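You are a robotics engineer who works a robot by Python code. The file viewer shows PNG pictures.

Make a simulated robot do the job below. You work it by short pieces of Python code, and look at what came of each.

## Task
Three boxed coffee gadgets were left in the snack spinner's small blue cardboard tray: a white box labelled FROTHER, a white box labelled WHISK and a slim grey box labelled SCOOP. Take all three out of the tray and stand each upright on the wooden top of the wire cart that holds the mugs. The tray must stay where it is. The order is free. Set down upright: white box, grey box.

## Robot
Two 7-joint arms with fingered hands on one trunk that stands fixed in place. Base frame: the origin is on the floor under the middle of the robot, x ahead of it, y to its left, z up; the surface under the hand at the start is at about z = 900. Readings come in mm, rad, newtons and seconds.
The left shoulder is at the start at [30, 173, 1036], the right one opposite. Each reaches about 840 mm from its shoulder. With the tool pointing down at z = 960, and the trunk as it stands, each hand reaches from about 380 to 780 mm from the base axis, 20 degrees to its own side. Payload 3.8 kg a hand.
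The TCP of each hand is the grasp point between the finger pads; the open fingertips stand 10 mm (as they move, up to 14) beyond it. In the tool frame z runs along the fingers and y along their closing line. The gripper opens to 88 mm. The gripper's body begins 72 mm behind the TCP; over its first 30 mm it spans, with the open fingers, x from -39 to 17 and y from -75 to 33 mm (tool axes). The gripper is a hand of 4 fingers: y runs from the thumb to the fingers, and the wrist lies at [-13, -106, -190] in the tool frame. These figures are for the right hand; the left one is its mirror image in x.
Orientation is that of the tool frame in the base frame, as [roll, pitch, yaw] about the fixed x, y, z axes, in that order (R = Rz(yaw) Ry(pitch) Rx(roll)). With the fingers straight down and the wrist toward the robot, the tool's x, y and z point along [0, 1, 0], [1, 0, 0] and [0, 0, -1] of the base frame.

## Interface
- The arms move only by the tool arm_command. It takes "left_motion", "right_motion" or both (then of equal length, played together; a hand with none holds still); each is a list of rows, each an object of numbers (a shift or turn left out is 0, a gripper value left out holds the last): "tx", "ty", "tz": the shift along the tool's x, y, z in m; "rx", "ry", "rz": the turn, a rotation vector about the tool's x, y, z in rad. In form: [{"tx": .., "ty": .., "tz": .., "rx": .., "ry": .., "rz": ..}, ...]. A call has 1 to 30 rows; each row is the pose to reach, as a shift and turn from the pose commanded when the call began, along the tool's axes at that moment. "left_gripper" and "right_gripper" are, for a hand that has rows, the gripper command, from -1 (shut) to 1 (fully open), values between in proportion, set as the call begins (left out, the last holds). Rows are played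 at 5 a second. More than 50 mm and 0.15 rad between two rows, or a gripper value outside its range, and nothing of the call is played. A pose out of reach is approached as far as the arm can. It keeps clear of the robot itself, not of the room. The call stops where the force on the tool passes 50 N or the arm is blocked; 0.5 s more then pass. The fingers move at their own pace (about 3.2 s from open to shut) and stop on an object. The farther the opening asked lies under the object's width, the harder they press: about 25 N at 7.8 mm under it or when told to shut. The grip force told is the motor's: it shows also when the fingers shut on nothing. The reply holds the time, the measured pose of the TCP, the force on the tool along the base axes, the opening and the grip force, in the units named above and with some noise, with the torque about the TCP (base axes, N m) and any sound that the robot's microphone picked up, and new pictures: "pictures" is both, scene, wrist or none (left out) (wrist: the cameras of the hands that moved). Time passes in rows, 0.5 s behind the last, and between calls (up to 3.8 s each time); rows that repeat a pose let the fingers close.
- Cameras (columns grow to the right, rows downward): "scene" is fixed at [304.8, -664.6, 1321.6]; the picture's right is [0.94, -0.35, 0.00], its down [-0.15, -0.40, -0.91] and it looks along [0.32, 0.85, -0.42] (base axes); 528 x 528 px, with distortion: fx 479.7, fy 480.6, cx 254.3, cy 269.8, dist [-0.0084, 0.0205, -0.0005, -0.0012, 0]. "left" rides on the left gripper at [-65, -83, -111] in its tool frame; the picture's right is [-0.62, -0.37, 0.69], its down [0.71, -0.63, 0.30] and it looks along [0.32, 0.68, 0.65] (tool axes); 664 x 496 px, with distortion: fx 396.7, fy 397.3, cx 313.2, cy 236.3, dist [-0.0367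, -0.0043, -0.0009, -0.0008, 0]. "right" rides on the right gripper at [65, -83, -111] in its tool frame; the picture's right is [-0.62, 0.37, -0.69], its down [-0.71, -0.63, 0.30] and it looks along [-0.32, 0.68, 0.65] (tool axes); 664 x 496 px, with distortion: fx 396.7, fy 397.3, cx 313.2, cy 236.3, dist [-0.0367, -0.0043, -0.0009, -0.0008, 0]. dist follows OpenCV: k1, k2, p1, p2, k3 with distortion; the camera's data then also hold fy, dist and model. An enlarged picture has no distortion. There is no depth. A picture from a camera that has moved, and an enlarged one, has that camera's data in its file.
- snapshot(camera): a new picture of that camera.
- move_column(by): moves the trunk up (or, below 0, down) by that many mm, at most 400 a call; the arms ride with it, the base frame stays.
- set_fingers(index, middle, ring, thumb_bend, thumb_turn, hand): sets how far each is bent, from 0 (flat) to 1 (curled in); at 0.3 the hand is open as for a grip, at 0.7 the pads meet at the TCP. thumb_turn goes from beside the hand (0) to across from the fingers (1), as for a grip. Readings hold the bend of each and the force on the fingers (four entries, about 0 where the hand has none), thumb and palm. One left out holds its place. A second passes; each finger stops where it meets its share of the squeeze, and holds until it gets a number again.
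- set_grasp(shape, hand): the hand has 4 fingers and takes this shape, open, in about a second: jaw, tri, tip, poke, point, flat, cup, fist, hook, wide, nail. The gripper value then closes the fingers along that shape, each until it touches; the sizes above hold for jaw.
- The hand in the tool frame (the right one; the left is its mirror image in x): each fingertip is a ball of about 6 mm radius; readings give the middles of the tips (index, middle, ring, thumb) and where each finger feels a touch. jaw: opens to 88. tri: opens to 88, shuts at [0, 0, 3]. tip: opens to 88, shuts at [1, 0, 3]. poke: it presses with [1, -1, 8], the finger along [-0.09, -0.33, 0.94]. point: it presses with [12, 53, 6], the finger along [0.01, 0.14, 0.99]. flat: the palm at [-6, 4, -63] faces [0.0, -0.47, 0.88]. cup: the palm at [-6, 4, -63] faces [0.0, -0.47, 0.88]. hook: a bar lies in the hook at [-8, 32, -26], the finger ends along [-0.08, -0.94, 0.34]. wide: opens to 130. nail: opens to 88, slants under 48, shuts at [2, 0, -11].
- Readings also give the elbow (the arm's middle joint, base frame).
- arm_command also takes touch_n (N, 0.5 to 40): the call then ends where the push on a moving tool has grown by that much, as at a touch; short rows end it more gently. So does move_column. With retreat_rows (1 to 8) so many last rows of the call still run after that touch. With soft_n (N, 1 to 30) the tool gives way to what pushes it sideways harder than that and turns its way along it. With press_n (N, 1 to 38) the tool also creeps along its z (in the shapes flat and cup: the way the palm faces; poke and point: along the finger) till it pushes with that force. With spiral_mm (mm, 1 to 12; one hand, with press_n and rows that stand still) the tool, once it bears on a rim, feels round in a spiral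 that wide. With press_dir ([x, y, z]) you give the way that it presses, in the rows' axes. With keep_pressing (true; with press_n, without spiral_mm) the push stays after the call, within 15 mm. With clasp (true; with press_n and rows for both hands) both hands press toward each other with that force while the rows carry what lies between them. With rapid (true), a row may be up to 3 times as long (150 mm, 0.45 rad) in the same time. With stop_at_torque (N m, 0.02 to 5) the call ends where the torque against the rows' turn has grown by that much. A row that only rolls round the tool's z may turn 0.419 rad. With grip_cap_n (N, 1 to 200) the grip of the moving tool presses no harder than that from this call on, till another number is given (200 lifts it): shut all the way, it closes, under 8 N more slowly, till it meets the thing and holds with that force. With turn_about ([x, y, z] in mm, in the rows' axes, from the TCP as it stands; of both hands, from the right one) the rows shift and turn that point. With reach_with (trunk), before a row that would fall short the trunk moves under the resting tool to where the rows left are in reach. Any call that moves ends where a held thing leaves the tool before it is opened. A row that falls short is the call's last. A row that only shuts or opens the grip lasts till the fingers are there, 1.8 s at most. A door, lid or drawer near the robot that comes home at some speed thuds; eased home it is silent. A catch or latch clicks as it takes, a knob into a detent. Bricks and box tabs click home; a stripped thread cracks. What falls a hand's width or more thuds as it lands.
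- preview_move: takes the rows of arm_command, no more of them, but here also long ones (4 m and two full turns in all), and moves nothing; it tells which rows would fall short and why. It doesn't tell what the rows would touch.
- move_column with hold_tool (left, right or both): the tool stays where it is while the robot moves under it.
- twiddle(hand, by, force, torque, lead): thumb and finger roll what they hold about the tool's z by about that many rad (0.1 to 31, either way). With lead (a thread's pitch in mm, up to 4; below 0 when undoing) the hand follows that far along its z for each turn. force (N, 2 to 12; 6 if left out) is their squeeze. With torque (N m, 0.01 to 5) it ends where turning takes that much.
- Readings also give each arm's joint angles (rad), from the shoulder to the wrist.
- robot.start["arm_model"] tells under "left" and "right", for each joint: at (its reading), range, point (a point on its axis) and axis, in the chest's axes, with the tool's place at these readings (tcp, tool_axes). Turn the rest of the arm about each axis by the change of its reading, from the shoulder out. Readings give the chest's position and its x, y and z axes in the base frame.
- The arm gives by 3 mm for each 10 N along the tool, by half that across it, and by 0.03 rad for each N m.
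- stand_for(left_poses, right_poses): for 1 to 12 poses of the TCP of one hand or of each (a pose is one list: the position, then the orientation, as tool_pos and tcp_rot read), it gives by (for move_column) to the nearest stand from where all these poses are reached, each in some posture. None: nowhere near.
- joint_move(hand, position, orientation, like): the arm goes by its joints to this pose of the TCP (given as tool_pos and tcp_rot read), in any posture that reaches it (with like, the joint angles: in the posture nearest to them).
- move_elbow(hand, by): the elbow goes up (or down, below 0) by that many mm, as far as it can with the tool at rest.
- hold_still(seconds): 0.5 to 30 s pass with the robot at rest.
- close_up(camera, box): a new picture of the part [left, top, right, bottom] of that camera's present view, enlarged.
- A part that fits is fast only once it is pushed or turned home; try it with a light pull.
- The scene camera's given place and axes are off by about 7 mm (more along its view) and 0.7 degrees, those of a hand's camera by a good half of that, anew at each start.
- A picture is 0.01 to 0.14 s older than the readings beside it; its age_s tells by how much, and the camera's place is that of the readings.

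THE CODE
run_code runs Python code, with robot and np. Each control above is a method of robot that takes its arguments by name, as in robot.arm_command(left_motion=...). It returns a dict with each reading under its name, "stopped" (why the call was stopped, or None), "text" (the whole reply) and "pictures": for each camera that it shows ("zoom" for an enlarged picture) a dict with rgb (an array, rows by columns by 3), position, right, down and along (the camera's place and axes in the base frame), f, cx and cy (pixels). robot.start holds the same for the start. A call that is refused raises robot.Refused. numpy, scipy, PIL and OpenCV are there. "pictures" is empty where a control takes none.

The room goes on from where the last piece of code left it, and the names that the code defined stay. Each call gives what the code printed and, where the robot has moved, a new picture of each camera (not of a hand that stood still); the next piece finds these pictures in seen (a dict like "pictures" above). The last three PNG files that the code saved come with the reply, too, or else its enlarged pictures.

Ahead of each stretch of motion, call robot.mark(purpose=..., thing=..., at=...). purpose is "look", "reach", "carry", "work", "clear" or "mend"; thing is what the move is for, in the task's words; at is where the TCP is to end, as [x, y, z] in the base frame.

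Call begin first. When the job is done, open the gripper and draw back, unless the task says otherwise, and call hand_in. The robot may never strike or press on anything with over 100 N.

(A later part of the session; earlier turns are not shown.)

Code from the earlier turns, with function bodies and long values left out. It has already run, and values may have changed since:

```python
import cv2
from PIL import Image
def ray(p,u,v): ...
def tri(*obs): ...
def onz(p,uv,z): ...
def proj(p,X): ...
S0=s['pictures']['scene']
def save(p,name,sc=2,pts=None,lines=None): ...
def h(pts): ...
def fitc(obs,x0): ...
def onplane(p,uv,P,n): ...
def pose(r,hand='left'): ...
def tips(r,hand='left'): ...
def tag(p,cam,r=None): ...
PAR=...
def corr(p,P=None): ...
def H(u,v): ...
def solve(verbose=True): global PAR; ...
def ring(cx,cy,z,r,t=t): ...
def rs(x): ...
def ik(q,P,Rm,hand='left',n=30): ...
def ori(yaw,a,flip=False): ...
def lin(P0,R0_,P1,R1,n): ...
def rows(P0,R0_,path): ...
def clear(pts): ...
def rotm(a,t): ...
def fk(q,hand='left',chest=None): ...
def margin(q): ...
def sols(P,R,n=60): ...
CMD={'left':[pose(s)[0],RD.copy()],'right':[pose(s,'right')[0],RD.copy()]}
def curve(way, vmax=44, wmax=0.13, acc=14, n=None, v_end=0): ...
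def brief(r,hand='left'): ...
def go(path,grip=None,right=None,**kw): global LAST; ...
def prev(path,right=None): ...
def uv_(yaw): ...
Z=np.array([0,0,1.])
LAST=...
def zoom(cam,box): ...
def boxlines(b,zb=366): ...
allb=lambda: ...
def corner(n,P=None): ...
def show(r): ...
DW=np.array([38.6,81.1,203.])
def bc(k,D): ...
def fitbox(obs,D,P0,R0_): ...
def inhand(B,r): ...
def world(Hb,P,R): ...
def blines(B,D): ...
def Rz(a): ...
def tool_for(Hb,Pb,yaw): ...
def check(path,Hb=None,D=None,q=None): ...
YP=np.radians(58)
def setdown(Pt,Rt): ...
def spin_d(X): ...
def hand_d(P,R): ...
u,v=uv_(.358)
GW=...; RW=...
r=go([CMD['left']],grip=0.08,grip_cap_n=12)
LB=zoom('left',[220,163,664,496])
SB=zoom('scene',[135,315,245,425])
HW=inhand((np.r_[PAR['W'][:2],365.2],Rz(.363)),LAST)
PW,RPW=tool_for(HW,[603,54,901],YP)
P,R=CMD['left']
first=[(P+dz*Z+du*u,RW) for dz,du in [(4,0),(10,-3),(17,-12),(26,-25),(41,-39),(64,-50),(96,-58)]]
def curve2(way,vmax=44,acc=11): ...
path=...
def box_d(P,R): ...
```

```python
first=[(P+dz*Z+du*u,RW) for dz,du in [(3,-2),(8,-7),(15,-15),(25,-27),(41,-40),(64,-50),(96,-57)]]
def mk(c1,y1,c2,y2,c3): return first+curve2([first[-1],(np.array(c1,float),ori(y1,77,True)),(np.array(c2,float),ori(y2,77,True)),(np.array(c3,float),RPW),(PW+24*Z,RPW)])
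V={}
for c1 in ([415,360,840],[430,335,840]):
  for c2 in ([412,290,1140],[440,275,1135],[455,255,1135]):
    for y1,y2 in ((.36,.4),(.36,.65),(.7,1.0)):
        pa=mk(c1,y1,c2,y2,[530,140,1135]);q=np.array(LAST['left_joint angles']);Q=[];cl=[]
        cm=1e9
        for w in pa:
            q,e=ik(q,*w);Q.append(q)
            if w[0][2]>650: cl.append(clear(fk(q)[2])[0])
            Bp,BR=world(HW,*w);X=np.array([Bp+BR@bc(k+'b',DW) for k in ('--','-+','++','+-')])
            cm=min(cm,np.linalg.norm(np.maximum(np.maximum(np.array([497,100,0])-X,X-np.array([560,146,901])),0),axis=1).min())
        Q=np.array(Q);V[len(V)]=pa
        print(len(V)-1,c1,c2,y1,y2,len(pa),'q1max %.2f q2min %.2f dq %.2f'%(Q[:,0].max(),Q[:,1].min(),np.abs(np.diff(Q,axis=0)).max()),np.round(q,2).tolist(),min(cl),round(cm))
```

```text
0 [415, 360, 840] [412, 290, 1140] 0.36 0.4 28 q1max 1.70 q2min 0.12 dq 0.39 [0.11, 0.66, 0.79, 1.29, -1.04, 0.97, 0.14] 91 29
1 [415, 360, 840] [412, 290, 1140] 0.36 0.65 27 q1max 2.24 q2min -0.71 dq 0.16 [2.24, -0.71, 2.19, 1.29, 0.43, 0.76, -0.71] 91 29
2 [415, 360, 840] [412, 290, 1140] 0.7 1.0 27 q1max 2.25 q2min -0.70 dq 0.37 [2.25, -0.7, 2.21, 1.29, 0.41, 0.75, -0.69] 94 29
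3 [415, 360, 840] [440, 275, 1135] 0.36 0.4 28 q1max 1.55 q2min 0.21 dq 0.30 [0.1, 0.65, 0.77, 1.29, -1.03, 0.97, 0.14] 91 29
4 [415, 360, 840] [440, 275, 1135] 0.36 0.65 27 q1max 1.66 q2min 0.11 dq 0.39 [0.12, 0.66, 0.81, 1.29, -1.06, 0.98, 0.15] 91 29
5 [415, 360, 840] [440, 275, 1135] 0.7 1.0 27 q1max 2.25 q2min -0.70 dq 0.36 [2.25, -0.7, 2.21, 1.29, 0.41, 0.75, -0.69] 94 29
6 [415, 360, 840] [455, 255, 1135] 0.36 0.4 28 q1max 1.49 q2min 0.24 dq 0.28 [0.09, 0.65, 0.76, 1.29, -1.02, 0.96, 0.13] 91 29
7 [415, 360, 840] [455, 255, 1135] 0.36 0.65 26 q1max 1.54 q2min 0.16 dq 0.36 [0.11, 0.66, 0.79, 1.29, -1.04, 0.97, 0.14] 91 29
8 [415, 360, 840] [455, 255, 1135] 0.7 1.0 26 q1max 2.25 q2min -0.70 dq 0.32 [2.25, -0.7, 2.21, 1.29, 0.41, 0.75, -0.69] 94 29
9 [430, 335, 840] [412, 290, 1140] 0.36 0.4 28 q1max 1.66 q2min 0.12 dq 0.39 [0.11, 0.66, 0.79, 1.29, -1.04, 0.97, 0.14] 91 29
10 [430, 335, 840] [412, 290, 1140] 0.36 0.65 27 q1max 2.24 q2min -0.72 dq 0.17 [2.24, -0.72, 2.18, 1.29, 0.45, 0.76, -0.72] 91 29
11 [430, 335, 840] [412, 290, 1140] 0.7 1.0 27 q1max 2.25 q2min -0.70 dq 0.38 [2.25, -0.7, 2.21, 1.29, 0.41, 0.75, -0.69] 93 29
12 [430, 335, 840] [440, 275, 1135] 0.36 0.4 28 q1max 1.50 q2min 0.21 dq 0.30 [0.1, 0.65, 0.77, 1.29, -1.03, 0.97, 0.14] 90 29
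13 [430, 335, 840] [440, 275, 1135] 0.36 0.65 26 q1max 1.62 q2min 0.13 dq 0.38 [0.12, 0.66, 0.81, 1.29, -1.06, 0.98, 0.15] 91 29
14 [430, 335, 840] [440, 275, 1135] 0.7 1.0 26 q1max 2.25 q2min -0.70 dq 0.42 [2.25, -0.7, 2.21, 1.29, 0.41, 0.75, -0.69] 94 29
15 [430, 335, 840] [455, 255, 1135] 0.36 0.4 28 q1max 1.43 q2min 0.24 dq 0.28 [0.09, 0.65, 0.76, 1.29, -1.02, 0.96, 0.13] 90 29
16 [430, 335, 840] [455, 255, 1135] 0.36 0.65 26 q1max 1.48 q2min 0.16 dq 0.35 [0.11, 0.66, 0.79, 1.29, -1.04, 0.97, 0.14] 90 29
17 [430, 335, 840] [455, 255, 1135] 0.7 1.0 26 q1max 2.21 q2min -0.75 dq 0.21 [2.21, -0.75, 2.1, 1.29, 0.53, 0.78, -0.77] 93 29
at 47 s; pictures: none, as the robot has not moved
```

```python
path=V[12];check(path,HW,DW)
print([box_d(*w) for w in path]);print([min(hand_d(*w).values()) for w in path]);prev(path)
```

```text
[499.1 391.  552.6] spinner -23 cart 175 zmin 368 [1.12, 1.6, 0.87, 0.91, -0.65, 0.76, -1.99] (29, 276) 0
[494.4 389.2 557.6] spinner -18 cart 173 zmin 373 [1.14, 1.57, 0.87, 0.97, -0.65, 0.74, -1.97] (34, 275) 0
[486.9 386.4 564.6] spinner -10 cart 170 zmin 380 [1.17, 1.53, 0.85, 1.06, -0.66, 0.7, -1.94] (42, 273) 0
[475.7 382.2 574.6] spinner 2 cart 168 zmin 390 [1.2, 1.48, 0.84, 1.17, -0.67, 0.66, -1.9] (54, 270) 0
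[463.5 377.7 590.6] spinner 15 cart 165 zmin 406 [1.24, 1.42, 0.82, 1.29, -0.68, 0.61, -1.86] (67, 268) 0
[454.1 374.2 613.6] spinner 25 cart 164 zmin 429 [1.27, 1.34, 0.82, 1.41, -0.67, 0.58, -1.81] (77, 266) 0
[447.6 371.7 645.6] spinner 32 cart 164 zmin 461 [1.29, 1.25, 0.83, 1.52, -0.66, 0.56, -1.76] (84, 266) 0
[444.1 364.1 685.9] spinner 38 cart 158 zmin 501 [1.3, 1.14, 0.85, 1.63, -0.64, 0.54, -1.7] (90, 259) 0
[441.1 356.2 726.9] spinner 44 cart 152 zmin 542 [1.32, 1.03, 0.89, 1.73, -0.61, 0.54, -1.64] (97, 253) 0
[438.5 348.4 768. ] spinner 50 cart 145 zmin 583 [1.34, 0.93, 0.94, 1.8, -0.58, 0.56, -1.6] (103, 246) 0
[436.4 340.4 809.1] spinner 56 cart 138 zmin 624 [1.36, 0.84, 1.01, 1.86, -0.53, 0.58, -1.56] (109, 239) 0
[434.9 332.4 850.2] spinner 61 cart 132 zmin 665 [1.39, 0.75, 1.08, 1.89, -0.47, 0.62, -1.53] (114, 238) 0
[434.1 324.3 891.4] spinner 66 cart 125 zmin 706 [1.42, 0.67, 1.16, 1.91, -0.41, 0.67, -1.5] (119, 243) 0
[433.9 316.1 932.5] spinner 70 cart 119 zmin 748 [1.45, 0.59, 1.25, 1.9, -0.35, 0.72, -1.47] (124, 255) 0
[434.6 307.8 973.6] spinner 74 cart 125 zmin 789 [1.48, 0.51, 1.33, 1.88, -0.28, 0.79, -1.44] (128, 272) 0
[ 436.2  299.4 1012.5] spinner 78 cart 125 zmin 828 [1.5, 0.45, 1.41, 1.84, -0.23, 0.86, -1.42] (132, 293) 0
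[ 440.1  287.5 1052.5] spinner 82 cart 113 zmin 868 [1.5, 0.39, 1.46, 1.78, -0.18, 0.93, -1.37] (137, 316) 0
[ 447.5  270.6 1090.1] spinner 87 cart 94 zmin 905 [1.44, 0.34, 1.47, 1.7, -0.15, 0.99, -1.31] (142, 337) 0
[ 458.8  249.4 1117.6] spinner 97 cart 75 zmin 933 [1.36, 0.26, 1.44, 1.67, -0.14, 0.97, -1.17] (151, 350) 0
[ 473.3  225.5 1132.1] spinner 109 cart 61 zmin 947 [1.2, 0.21, 1.33, 1.66, -0.18, 0.9, -0.98] (163, 352) 0
[ 490.8  198.9 1134.9] spinner 124 cart 51 zmin 950 [0.96, 0.22, 1.18, 1.66, -0.33, 0.84, -0.7] (177, 345) 0
[ 508.   173.8 1133.5] spinner 140 cart 48 zmin 949 [0.73, 0.25, 1.04, 1.65, -0.53, 0.81, -0.4] (192, 337) 0
[ 524.4  150.7 1131. ] spinner 157 cart 45 zmin 946 [0.52, 0.3, 0.92, 1.62, -0.72, 0.83, -0.11] (208, 332) 0
[ 547.7  118.5 1125.9] spinner 174 cart 40 zmin 941 [0.36, 0.41, 0.86, 1.54, -0.86, 0.88, 0.03] (226, 326) 0
[ 570.1   88.6 1119.5] spinner 191 cart 34 zmin 935 [0.24, 0.51, 0.82, 1.44, -0.95, 0.92, 0.09] (244, 320) 0
[ 585.5   68.3 1114.5] spinner 204 cart 29 zmin 930 [0.16, 0.59, 0.79, 1.37, -0.99, 0.94, 0.12] (257, 315) 0
[ 596.1   54.3 1110.7] spinner 213 cart 25 zmin 926 [0.11, 0.64, 0.78, 1.31, -1.02, 0.96, 0.13] (267, 311) 0
[ 599.2   50.3 1109.6] spinner 216 cart 24 zmin 925 [0.1, 0.65, 0.77, 1.29, -1.03, 0.97, 0.14] (270, 310) 0
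[2, 6, 13, 23, 33, 42, 49, 56, 62, 68, 75, 94, 95, 95, 95, 98, 103, 108, 117, 129, 143, 158, 173, 191, 210, 224, 234, 237]
[16, 21, 28, 39, 49, 58, 58, 57, 58, 58, 58, 67, 79, 93, 92, 87, 83, 82, 97, 115, 133, 150, 169, 181, 194, 203, 210, 212]
every row is in reach
left fingertips at the last pose, as now bent (base frame): [[638.0, 20.0, 1107.0], [642.0, 35.0, 1109.0], [649.0, 46.0, 1115.0], [558.0, 77.0, 1108.0]]
at 47 s; pictures: scene
```

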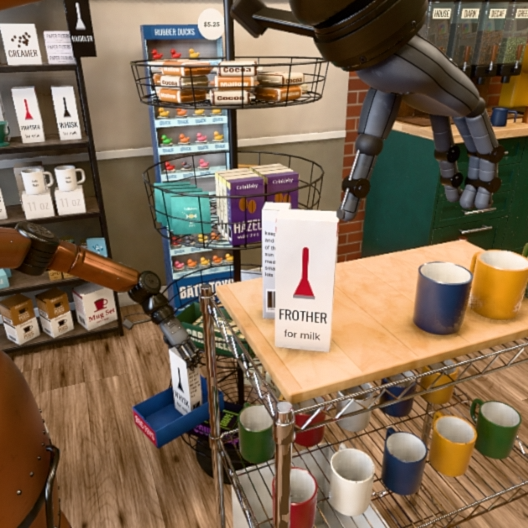

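```python
robot.mark(purpose='carry',thing='white box labelled WHISK',at=PW.round().tolist())
r=go(path[:5]+[(P+48*Z-44*u,RW)]);show(r)
LB=zoom('left',[220,163,664,496]);SB=zoom('scene',[115,305,255,445])
Bw=world(HW,*pose(r))
save(corr(LB),'a.png',sc=1.5,lines=blines(Bw,DW));save(corr(SB),'b.png',lines=blines(Bw,DW)+boxlines('T',361))
```

```text
stopped None
time_s: 48.9
left_tool_pos: [458.4, 378.5, 597.9]
left_tcp_rot: [3.135, -0.227, 0.357]
left_ft_force: [-0.6, -1.1, -2.4]
left_ft_torque: [-0.01, 0.0, 0.0]
left_finger_gap: 82.2
left_gripper_force: 12.4
left_shape: wide
left_bend: [0.32, 0.34, 0.35, 0.35, 0.97]
left_finger forces: [8.8, 2.8, 2.1, 0.0, 14.0, 0.1]
left_fingertips: [[-5.0, 49.0, 1.1], [9.5, 45.4, 3.7], [23.1, 44.3, -0.5], [-0.1, -48.8, 1.8]]
left_touch: [[-7.5, 42.6, -19.6], [8.9, 41.2, 3.6], [23.2, 41.0, 0.1], [-2.6, -39.5, -19.6]]
left_joint angles: [1.267, 1.4, 0.845, 1.342, -0.709, 0.609, -1.826]
left_elbow: [155.6, 462.9, 962.1]
left joints allow a turn about the tool's z of: [2.269, -6.283]
trunk travel left (down, up): [-43.0, 547.0]
chest position: [-0.0, 0.3, 1037.7]
at 49 s; pictures: scene, left, a.png, b.png
```

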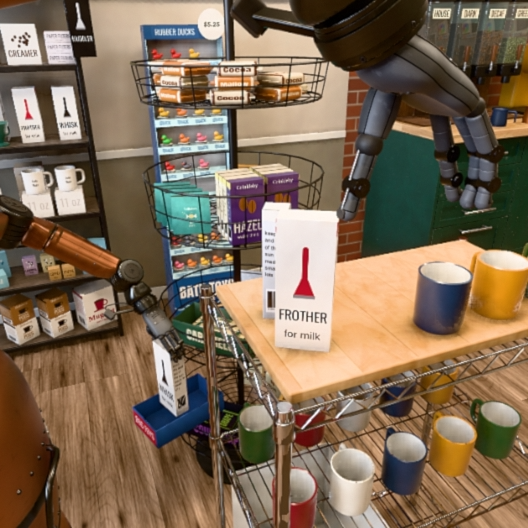

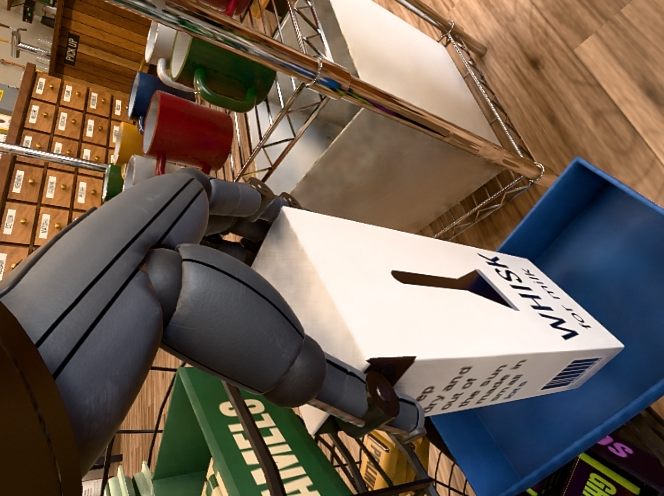

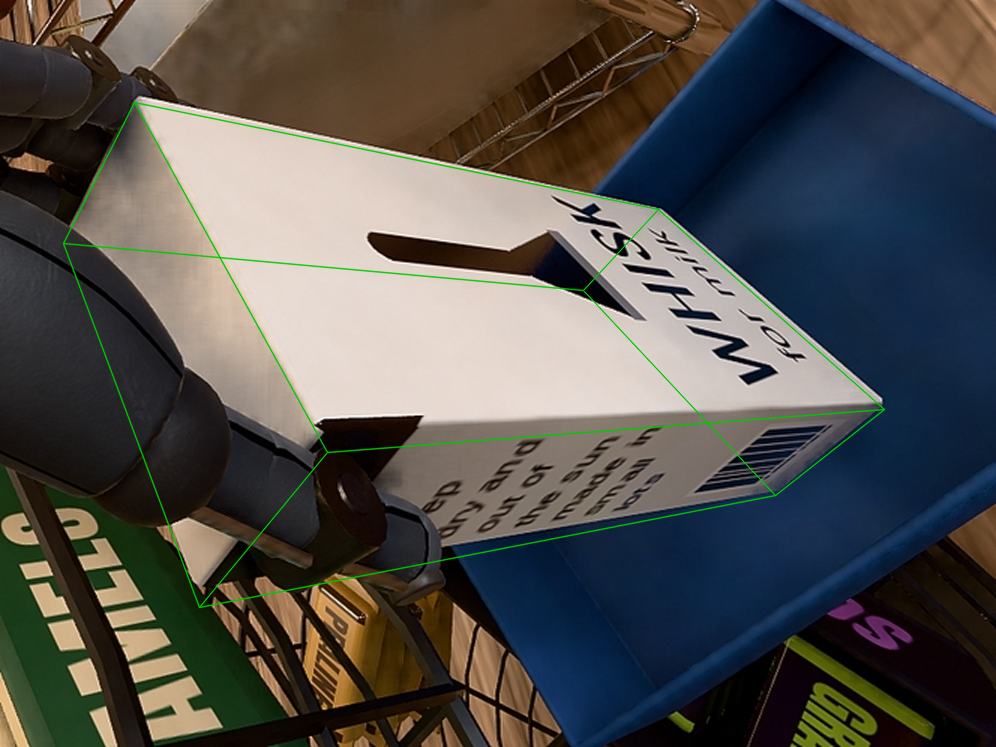

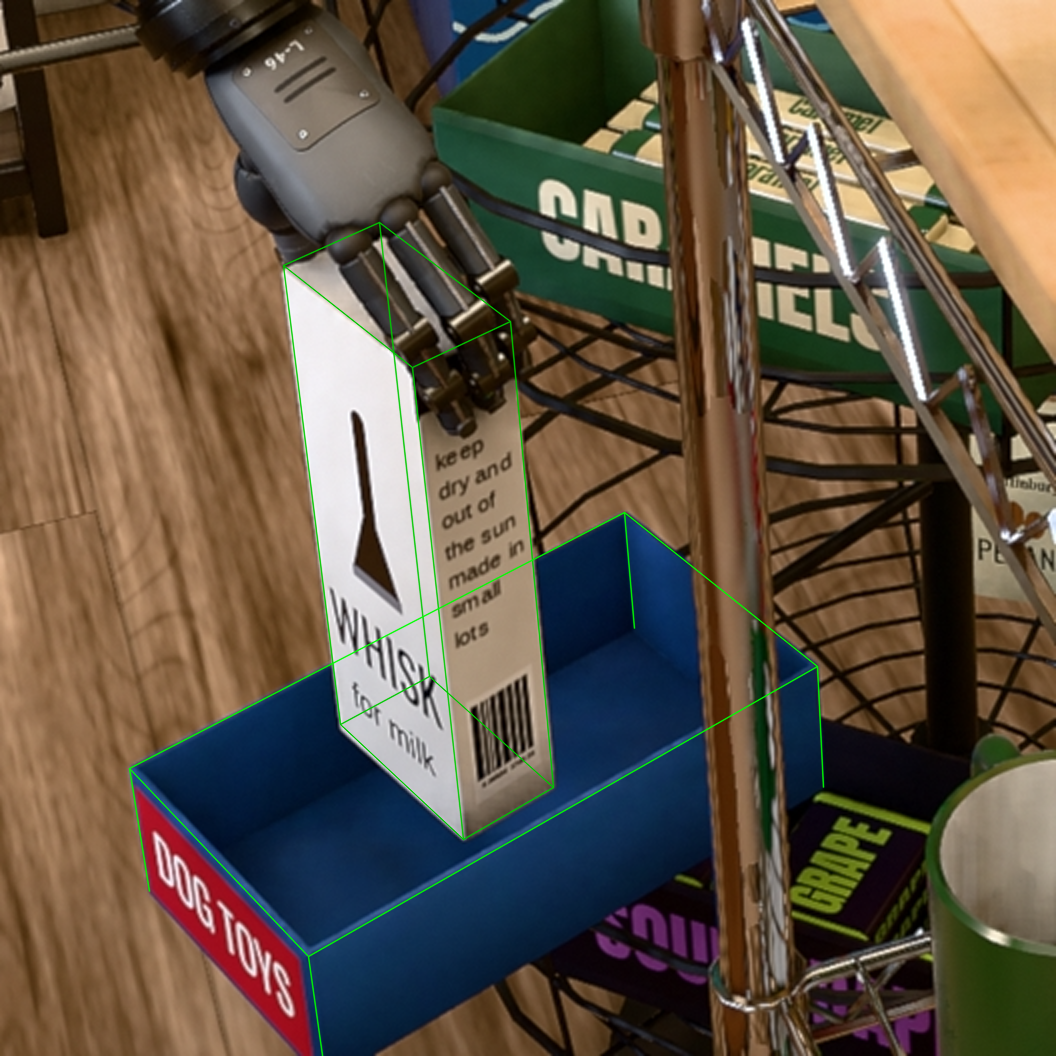

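```python
rest=[(P+54*Z-47*u,RW),(P+70*Z-52*u,RW)]+path[6:]
r=go(rest);show(r)
LB=zoom('left',[220,130,664,463]);SB=zoom('scene',[185,150,365,330])
Bw=world(HW,*pose(r));print(Bw[0],PW)
save(corr(LB),'a.png',sc=2,lines=blines(Bw,DW));save(corr(SB),'b.png',lines=blines(Bw,DW))
```

```text
stopped None
time_s: 54.0
left_tool_pos: [598.1, 50.4, 1109.6]
left_tcp_rot: [3.13, -0.224, 1.01]
left_ft_force: [-0.4, 0.0, -2.4]
left_ft_torque: [0.01, -0.02, 0.02]
left_finger_gap: 76.3
left_gripper_force: 12.2
left_shape: wide
left_bend: [0.34, 0.35, 0.36, 0.35, 0.97]
left_finger forces: [8.6, 2.3, 2.2, 0.0, 13.0, 0.0]
left_fingertips: [[-4.0, 48.1, 2.3], [9.5, 45.4, 3.7], [23.3, 44.4, 1.6], [0.1, -49.5, 1.5]]
left_touch: [[-5.8, 40.8, -19.7], [9.6, 39.8, 3.9], [22.6, 40.1, 1.1], [-2.6, -39.9, -20.4]]
left_joint angles: [0.105, 0.651, 0.787, 1.297, -1.038, 0.97, 0.145]
left_elbow: [246.7, 256.3, 1265.4]
left joints allow a turn about the tool's z of: [0.873, -1.92]
trunk travel left (down, up): [-43.0, 547.0]
chest position: [-0.7, -0.8, 1036.4]
[602.2  53.2 925. ] [ 599.2   50.3 1085.6]
at 54 s; pictures: scene, left, a.png, b.png
```

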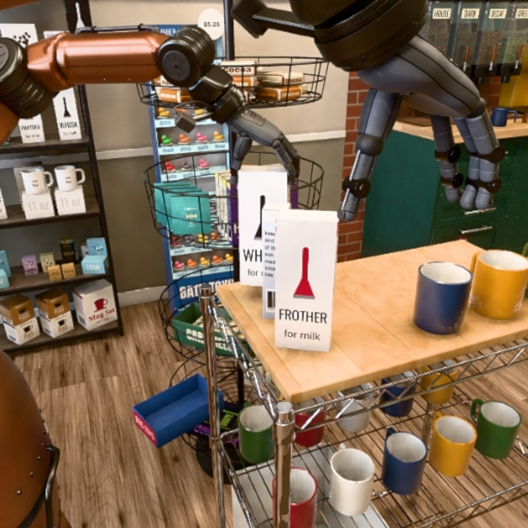

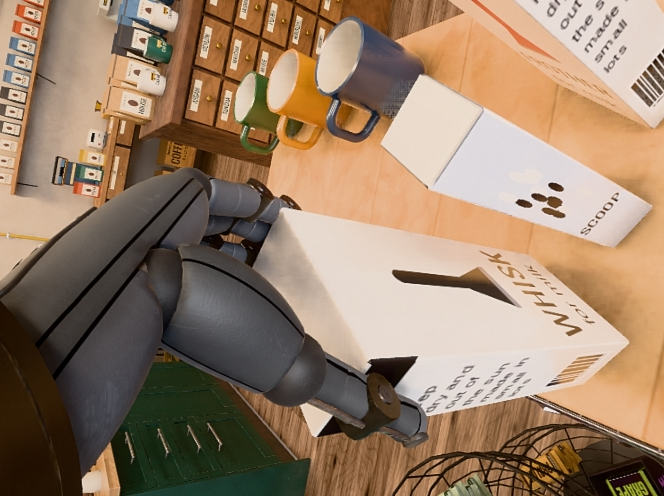

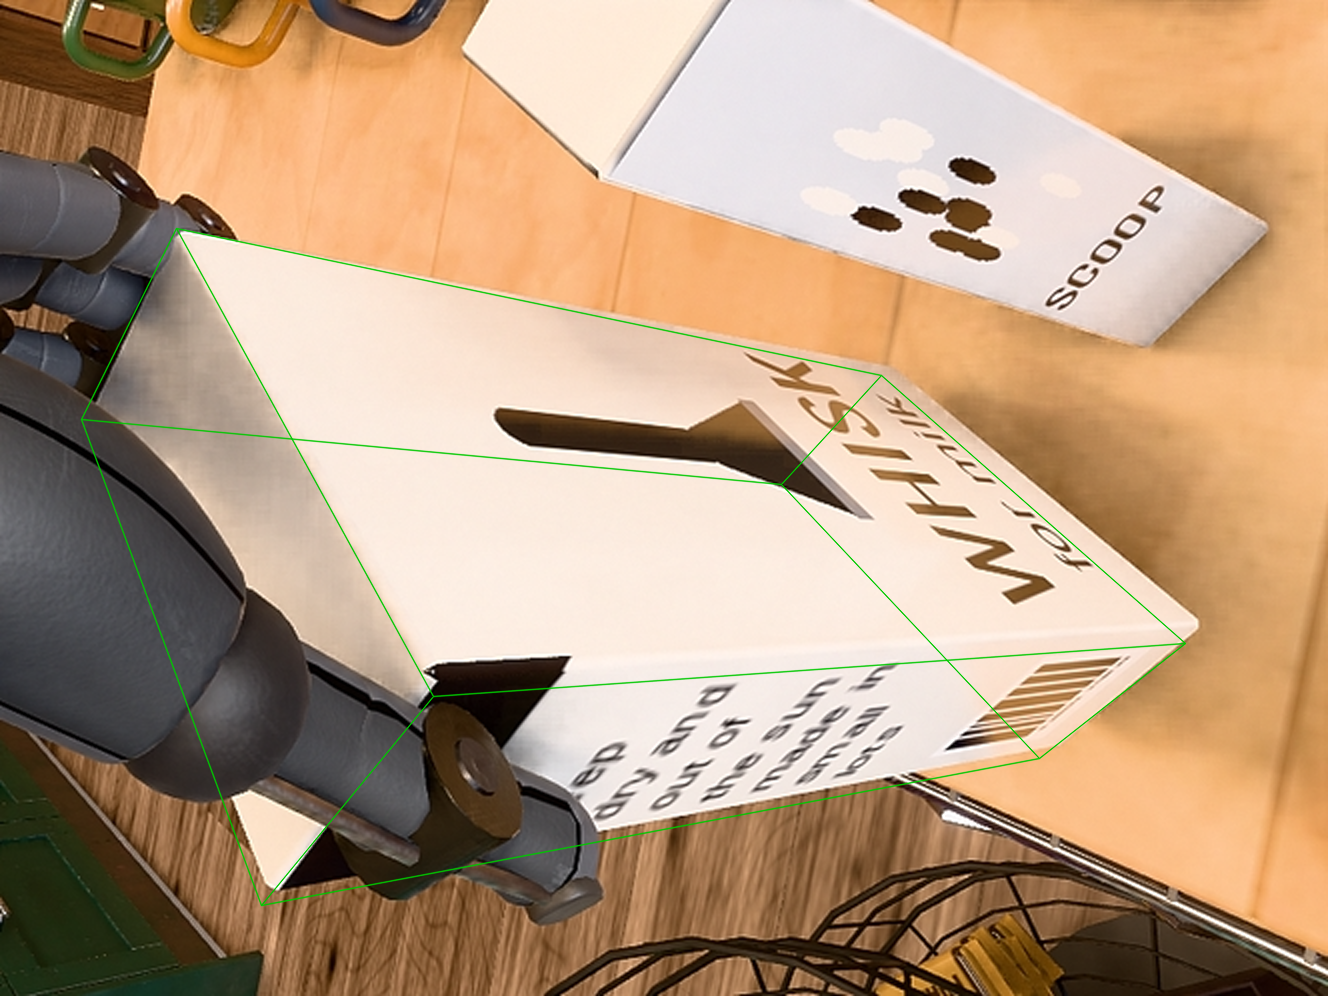

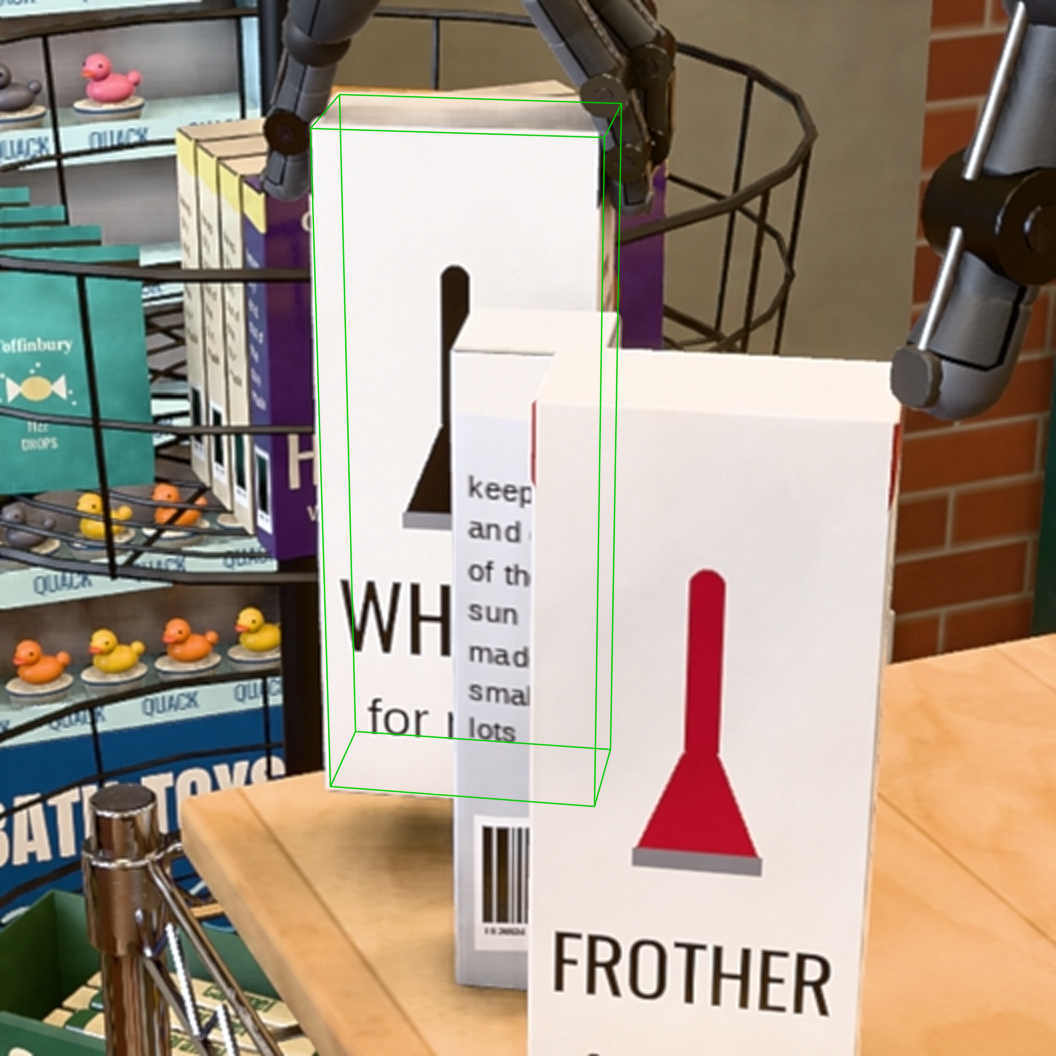

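```python
B=fitbox([(LB,{'--t':(178,230),'-+t':(424,668),'++t':(270,892),'--b':(889,366),'-+b':(1201,624),'++b':(1052,745)}),(SB,{'-+t':(311,124),'--t':(600,133),'-+b':(327,790)})],DW,Bw[0],Bw[1])
HW=inhand(B,LAST);tilt=np.degrees(np.arccos(B[1][2,2]));print(tilt)
if tilt<3:
    PW,RPW=tool_for(HW,[603,53,901],YP)
    r=setdown(PW,RPW);show(r);print(PW)
    Bw=world(HW,*pose(r));print(Bw[0])
    LB=zoom('left',[220,130,664,463]);SB=zoom('scene',[185,150,365,330])
    save(corr(LB),'a.png',sc=2,lines=blines(Bw,DW));save(corr(SB),'b.png',lines=blines(Bw,DW))
```

```text
bottom [600.1  49.9 925.6] rpy deg [ 0.   1.  59.6] res [-4.3 -4.   3.3  0.9 -2.3  0.2 -1.4 -0.5  0.1  0.2  3.   0.7  0.9  1.2  4.7  1.1  0.5  0.5]
0.9581860338850635
stopped stopped in row 8 (left hand): the force on the tool changed by as much as was asked; the commanded pose now lies on the row's line, as far along as the tool got
time_s: 56.1
left_tool_pos: [600.3, 51.6, 1085.5]
left_tcp_rot: [3.126, -0.241, 0.983]
left_ft_force: [-0.4, -0.4, -1.7]
left_ft_torque: [0.0, -0.03, -0.04]
left_finger_gap: 81.4
left_gripper_force: 12.3
left_shape: wide
left_bend: [0.33, 0.35, 0.35, 0.36, 0.97]
left_finger forces: [8.5, 2.1, 1.6, 0.1, 12.0, 0.1]
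left_fingertips: [[-4.7, 48.3, 1.6], [9.5, 45.4, 3.7], [23.3, 44.4, 1.6], [-0.7, -49.5, 0.8]]
left_touch: [[-6.9, 41.3, -20.1], [8.7, 40.4, 4.7], [22.9, 39.9, 0.6], [-1.0, -40.0, -19.5]]
left_joint angles: [0.129, 0.651, 0.768, 1.37, -1.063, 0.895, 0.155]
left_elbow: [244.8, 260.3, 1260.3]
left joints allow a turn about the tool's z of: [1.047, -2.094]
trunk travel left (down, up): [-43.0, 547.0]
chest position: [-0.8, -0.8, 1036.4]
stopped in row 8 (left hand): the force on the tool changed by as much as was asked; the commanded pose now lies on the row's line, as far along as the tool got
[ 599.3   51.  1085. ]
[604.6  53.2 901.5]
at 56 s; pictures: scene, left, a.png, b.png
```

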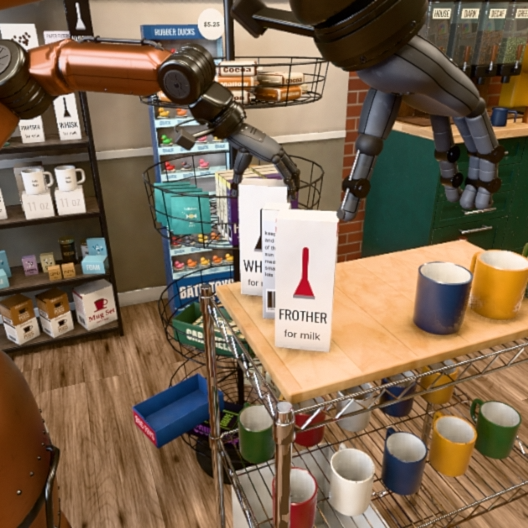

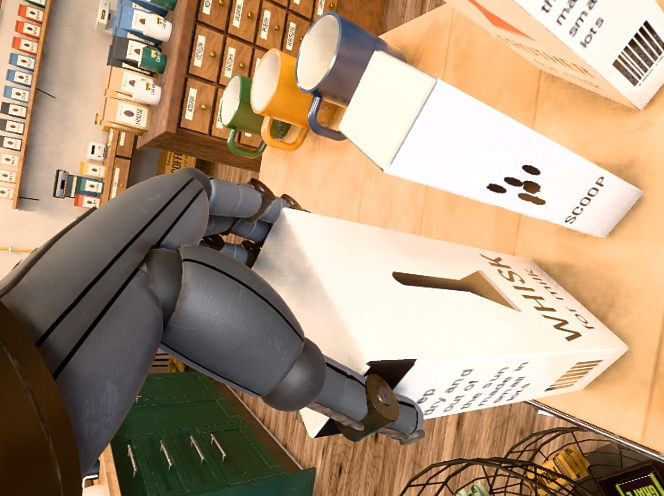

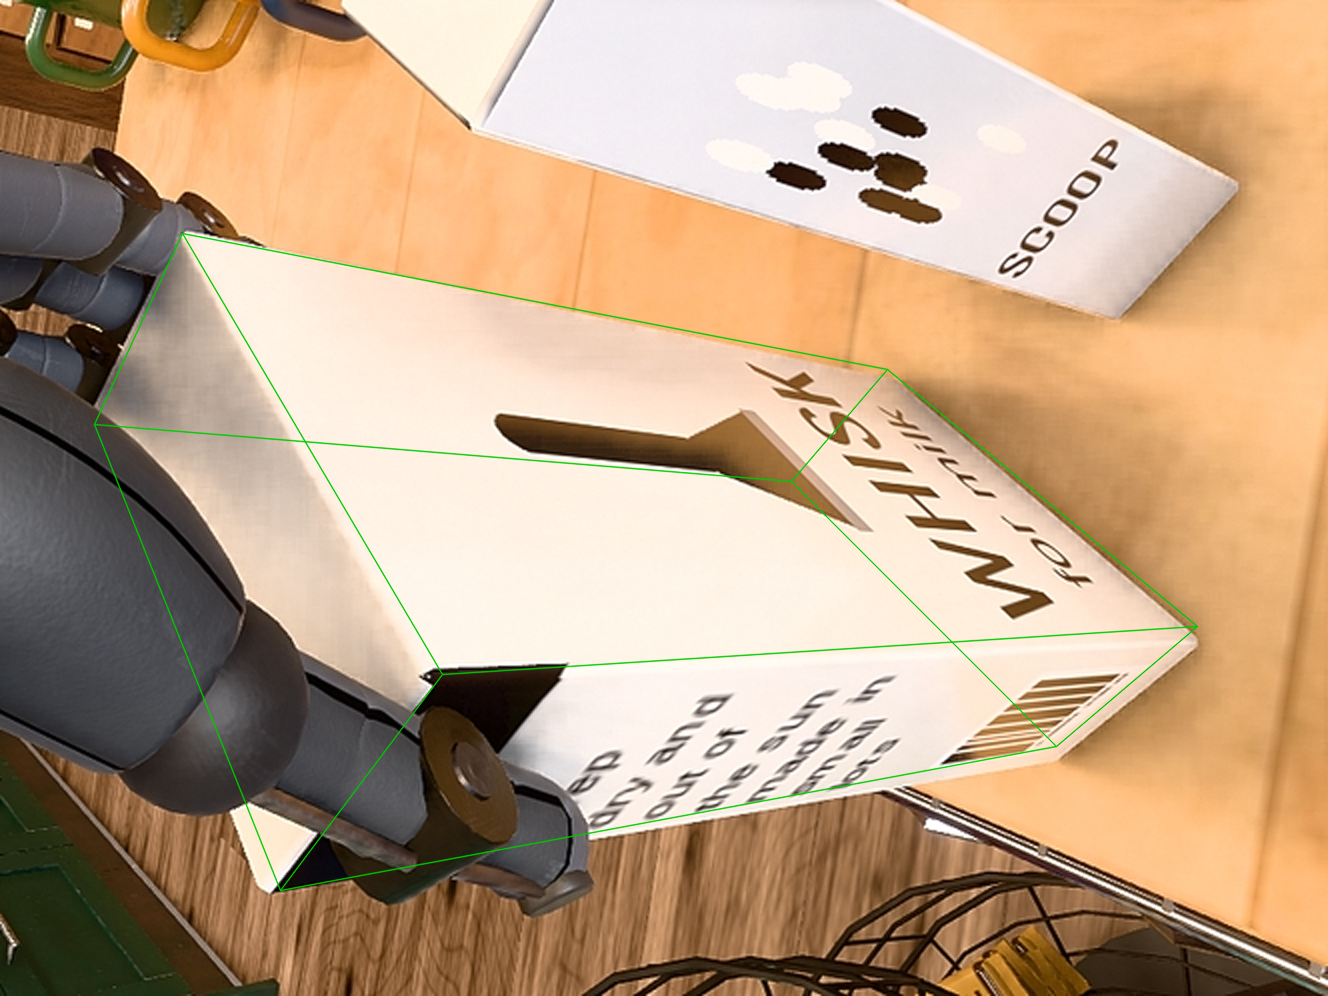

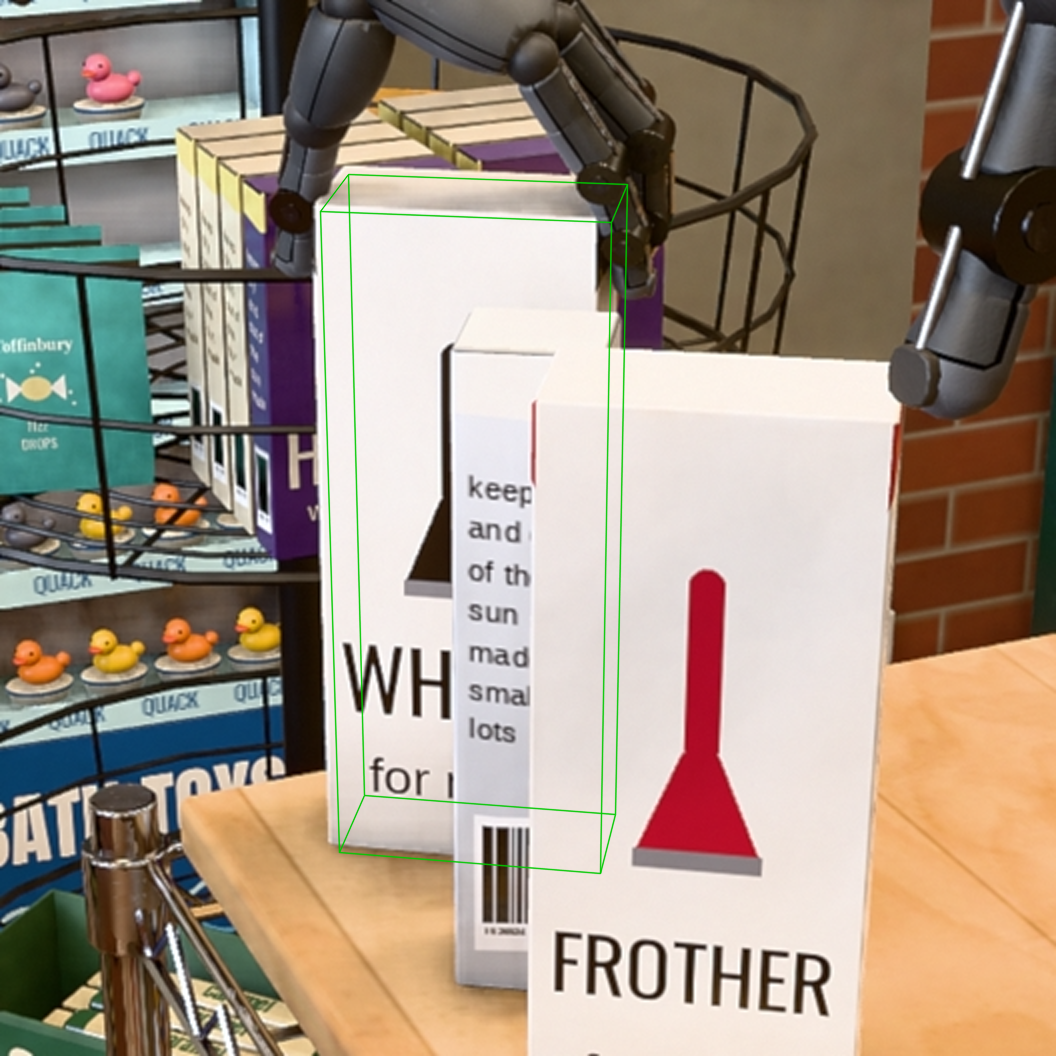

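```python
BW=Bw
P,R=CMD['left'];end=P+np.array([-95,45,105.])
robot.mark(purpose='clear',thing='white box labelled WHISK',at=end.round().tolist())
r=go([CMD['left']],grip=0.78);print(r['stopped'],r['left_finger_gap'],r['left_finger forces'],r['left_fingertips'],r.get('sound'))
if r['left_finger_gap']>104 and max(r['left_finger forces'])<.6:
    path=curve([CMD['left'],(P+55*Z,R),(P+100*Z,R),(end,R)],vmax=32,acc=11)
    r=go(path,grip=1.0);show(r)
SB=zoom('scene',[195,150,405,360]);SD=zoom('scene',[115,305,255,445])
save(corr(SB),'a.png');save(corr(SD),'b.png',sc=1.5,lines=boxlines('T',361))
now=robot.snapshot(camera='scene')['pictures']['scene']['rgb'].astype(float)
d=np.abs(cv2.GaussianBlur(now,(0,0),1)-cv2.GaussianBlur(S0['rgb'].astype(float),(0,0),1)).max(2)
Image.fromarray(np.clip(d*4,0,255).astype(np.uint8)).resize((792,792)).save('c.png')
```

```text
None 118.8 [0.0, 0.0, 0.0, 0.0, 0.0, 0.1] [[-6.0, 62.8, -6.6], [9.1, 64.7, -5.3], [22.7, 64.0, -8.4], [-0.1, -63.5, -6.8]] None
stopped None
time_s: 60.0
left_tool_pos: [503.8, 96.0, 1191.4]
left_tcp_rot: [3.126, -0.243, 0.984]
left_ft_force: [-0.3, -1.2, 0.2]
left_ft_torque: [0.01, -0.01, -0.03]
left_finger_gap: 129.4
left_gripper_force: 0.0
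left_shape: wide
left_bend: [0.13, 0.15, 0.12, 0.0, 1.0]
left_finger forces: [0.0, 0.0, 0.0, 0.1, 0.1, 0.0]
left_fingertips: [[-4.8, 69.7, -12.2], [8.6, 71.6, -11.3], [22.8, 71.5, -14.4], [-0.5, -71.0, -13.1]]
left_joint angles: [0.318, 0.29, 0.93, 1.503, -0.764, 1.014, 0.007]
left_elbow: [148.5, 285.1, 1316.1]
left joints allow a turn about the tool's z of: [1.222, -2.269]
trunk travel left (down, up): [-43.0, 547.0]
chest position: [-0.7, -0.7, 1036.4]
at 60 s; pictures: scene, left, a.png, b.png, c.png
```

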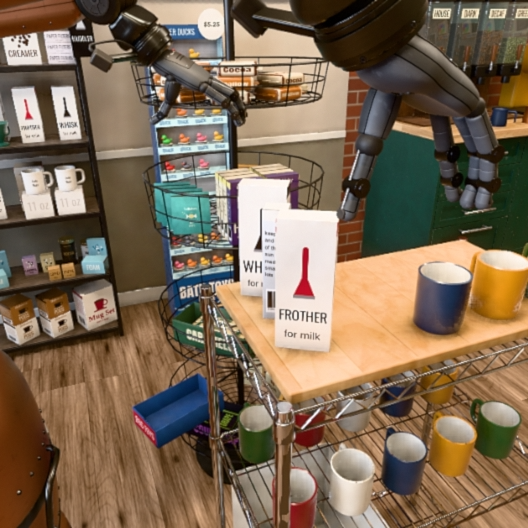

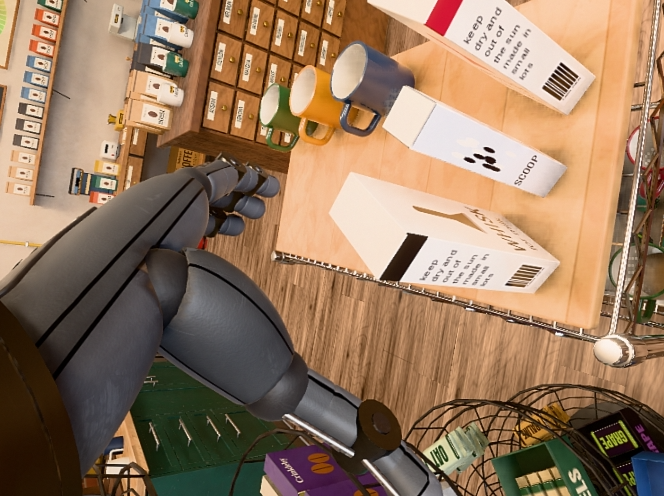

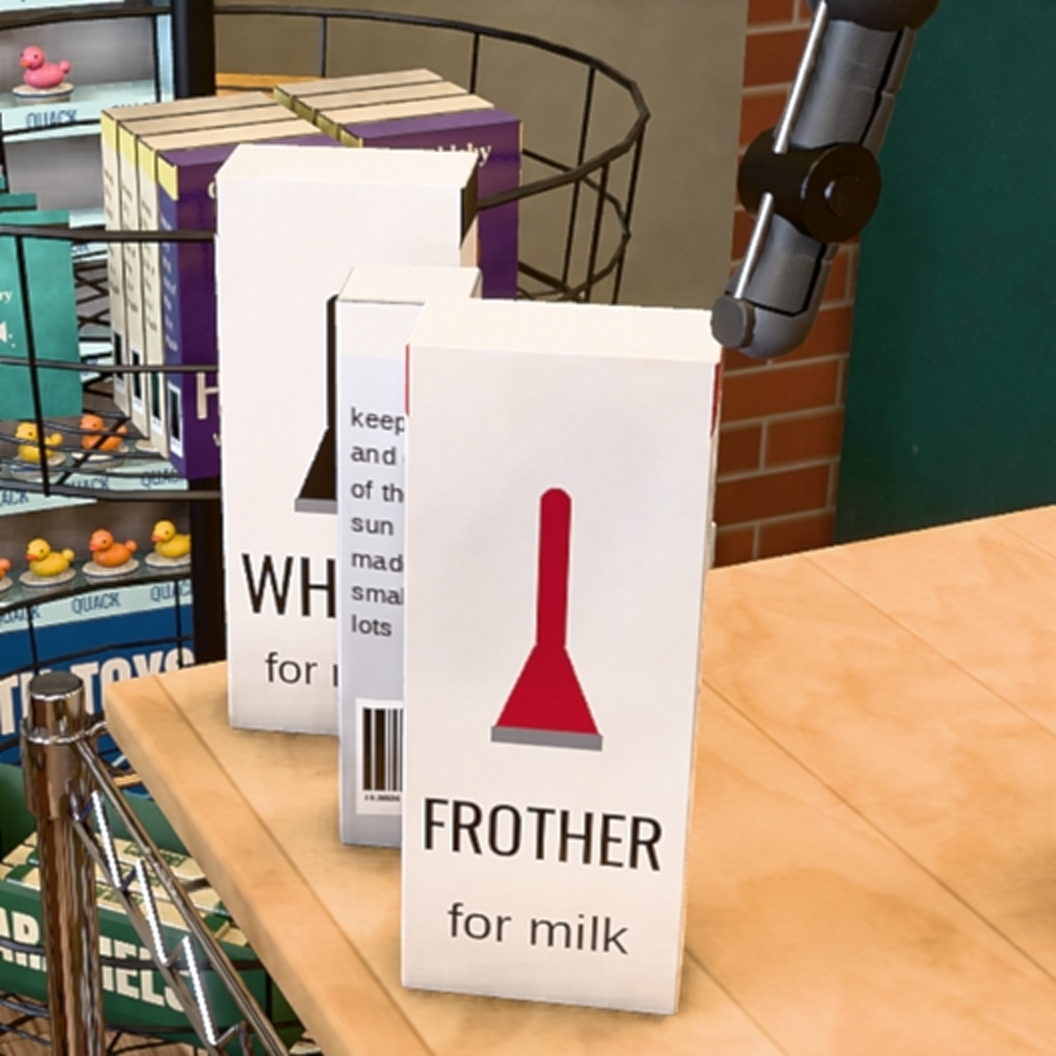

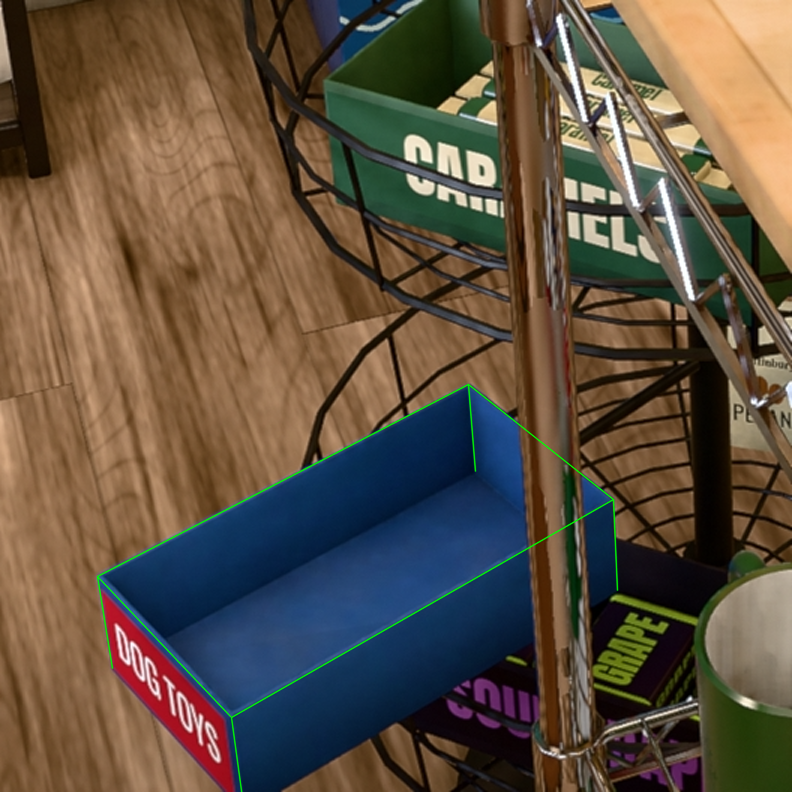

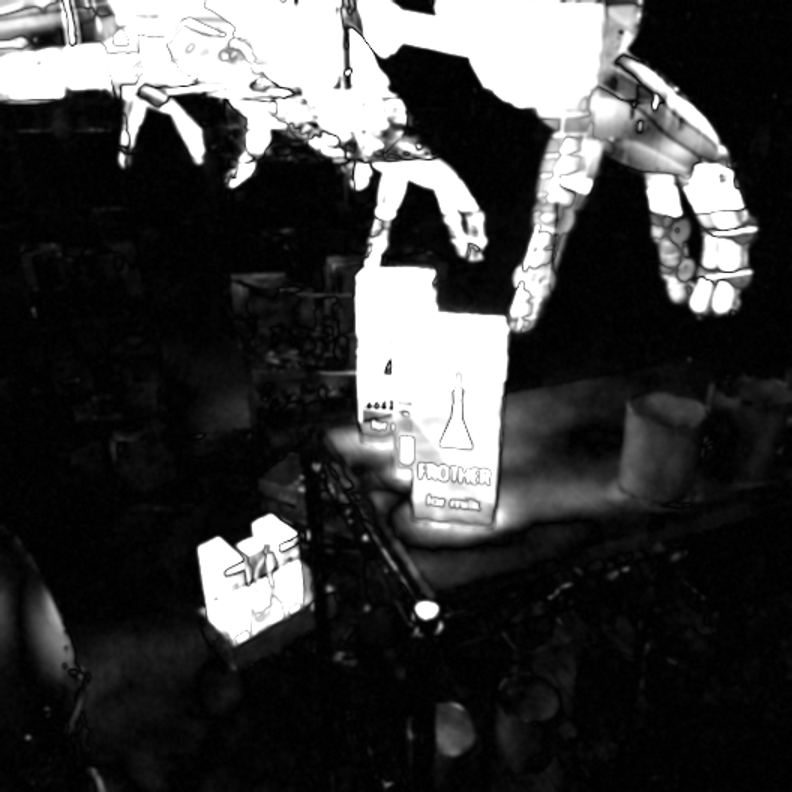

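Request:
hand_in()

```text
Handed in.
```

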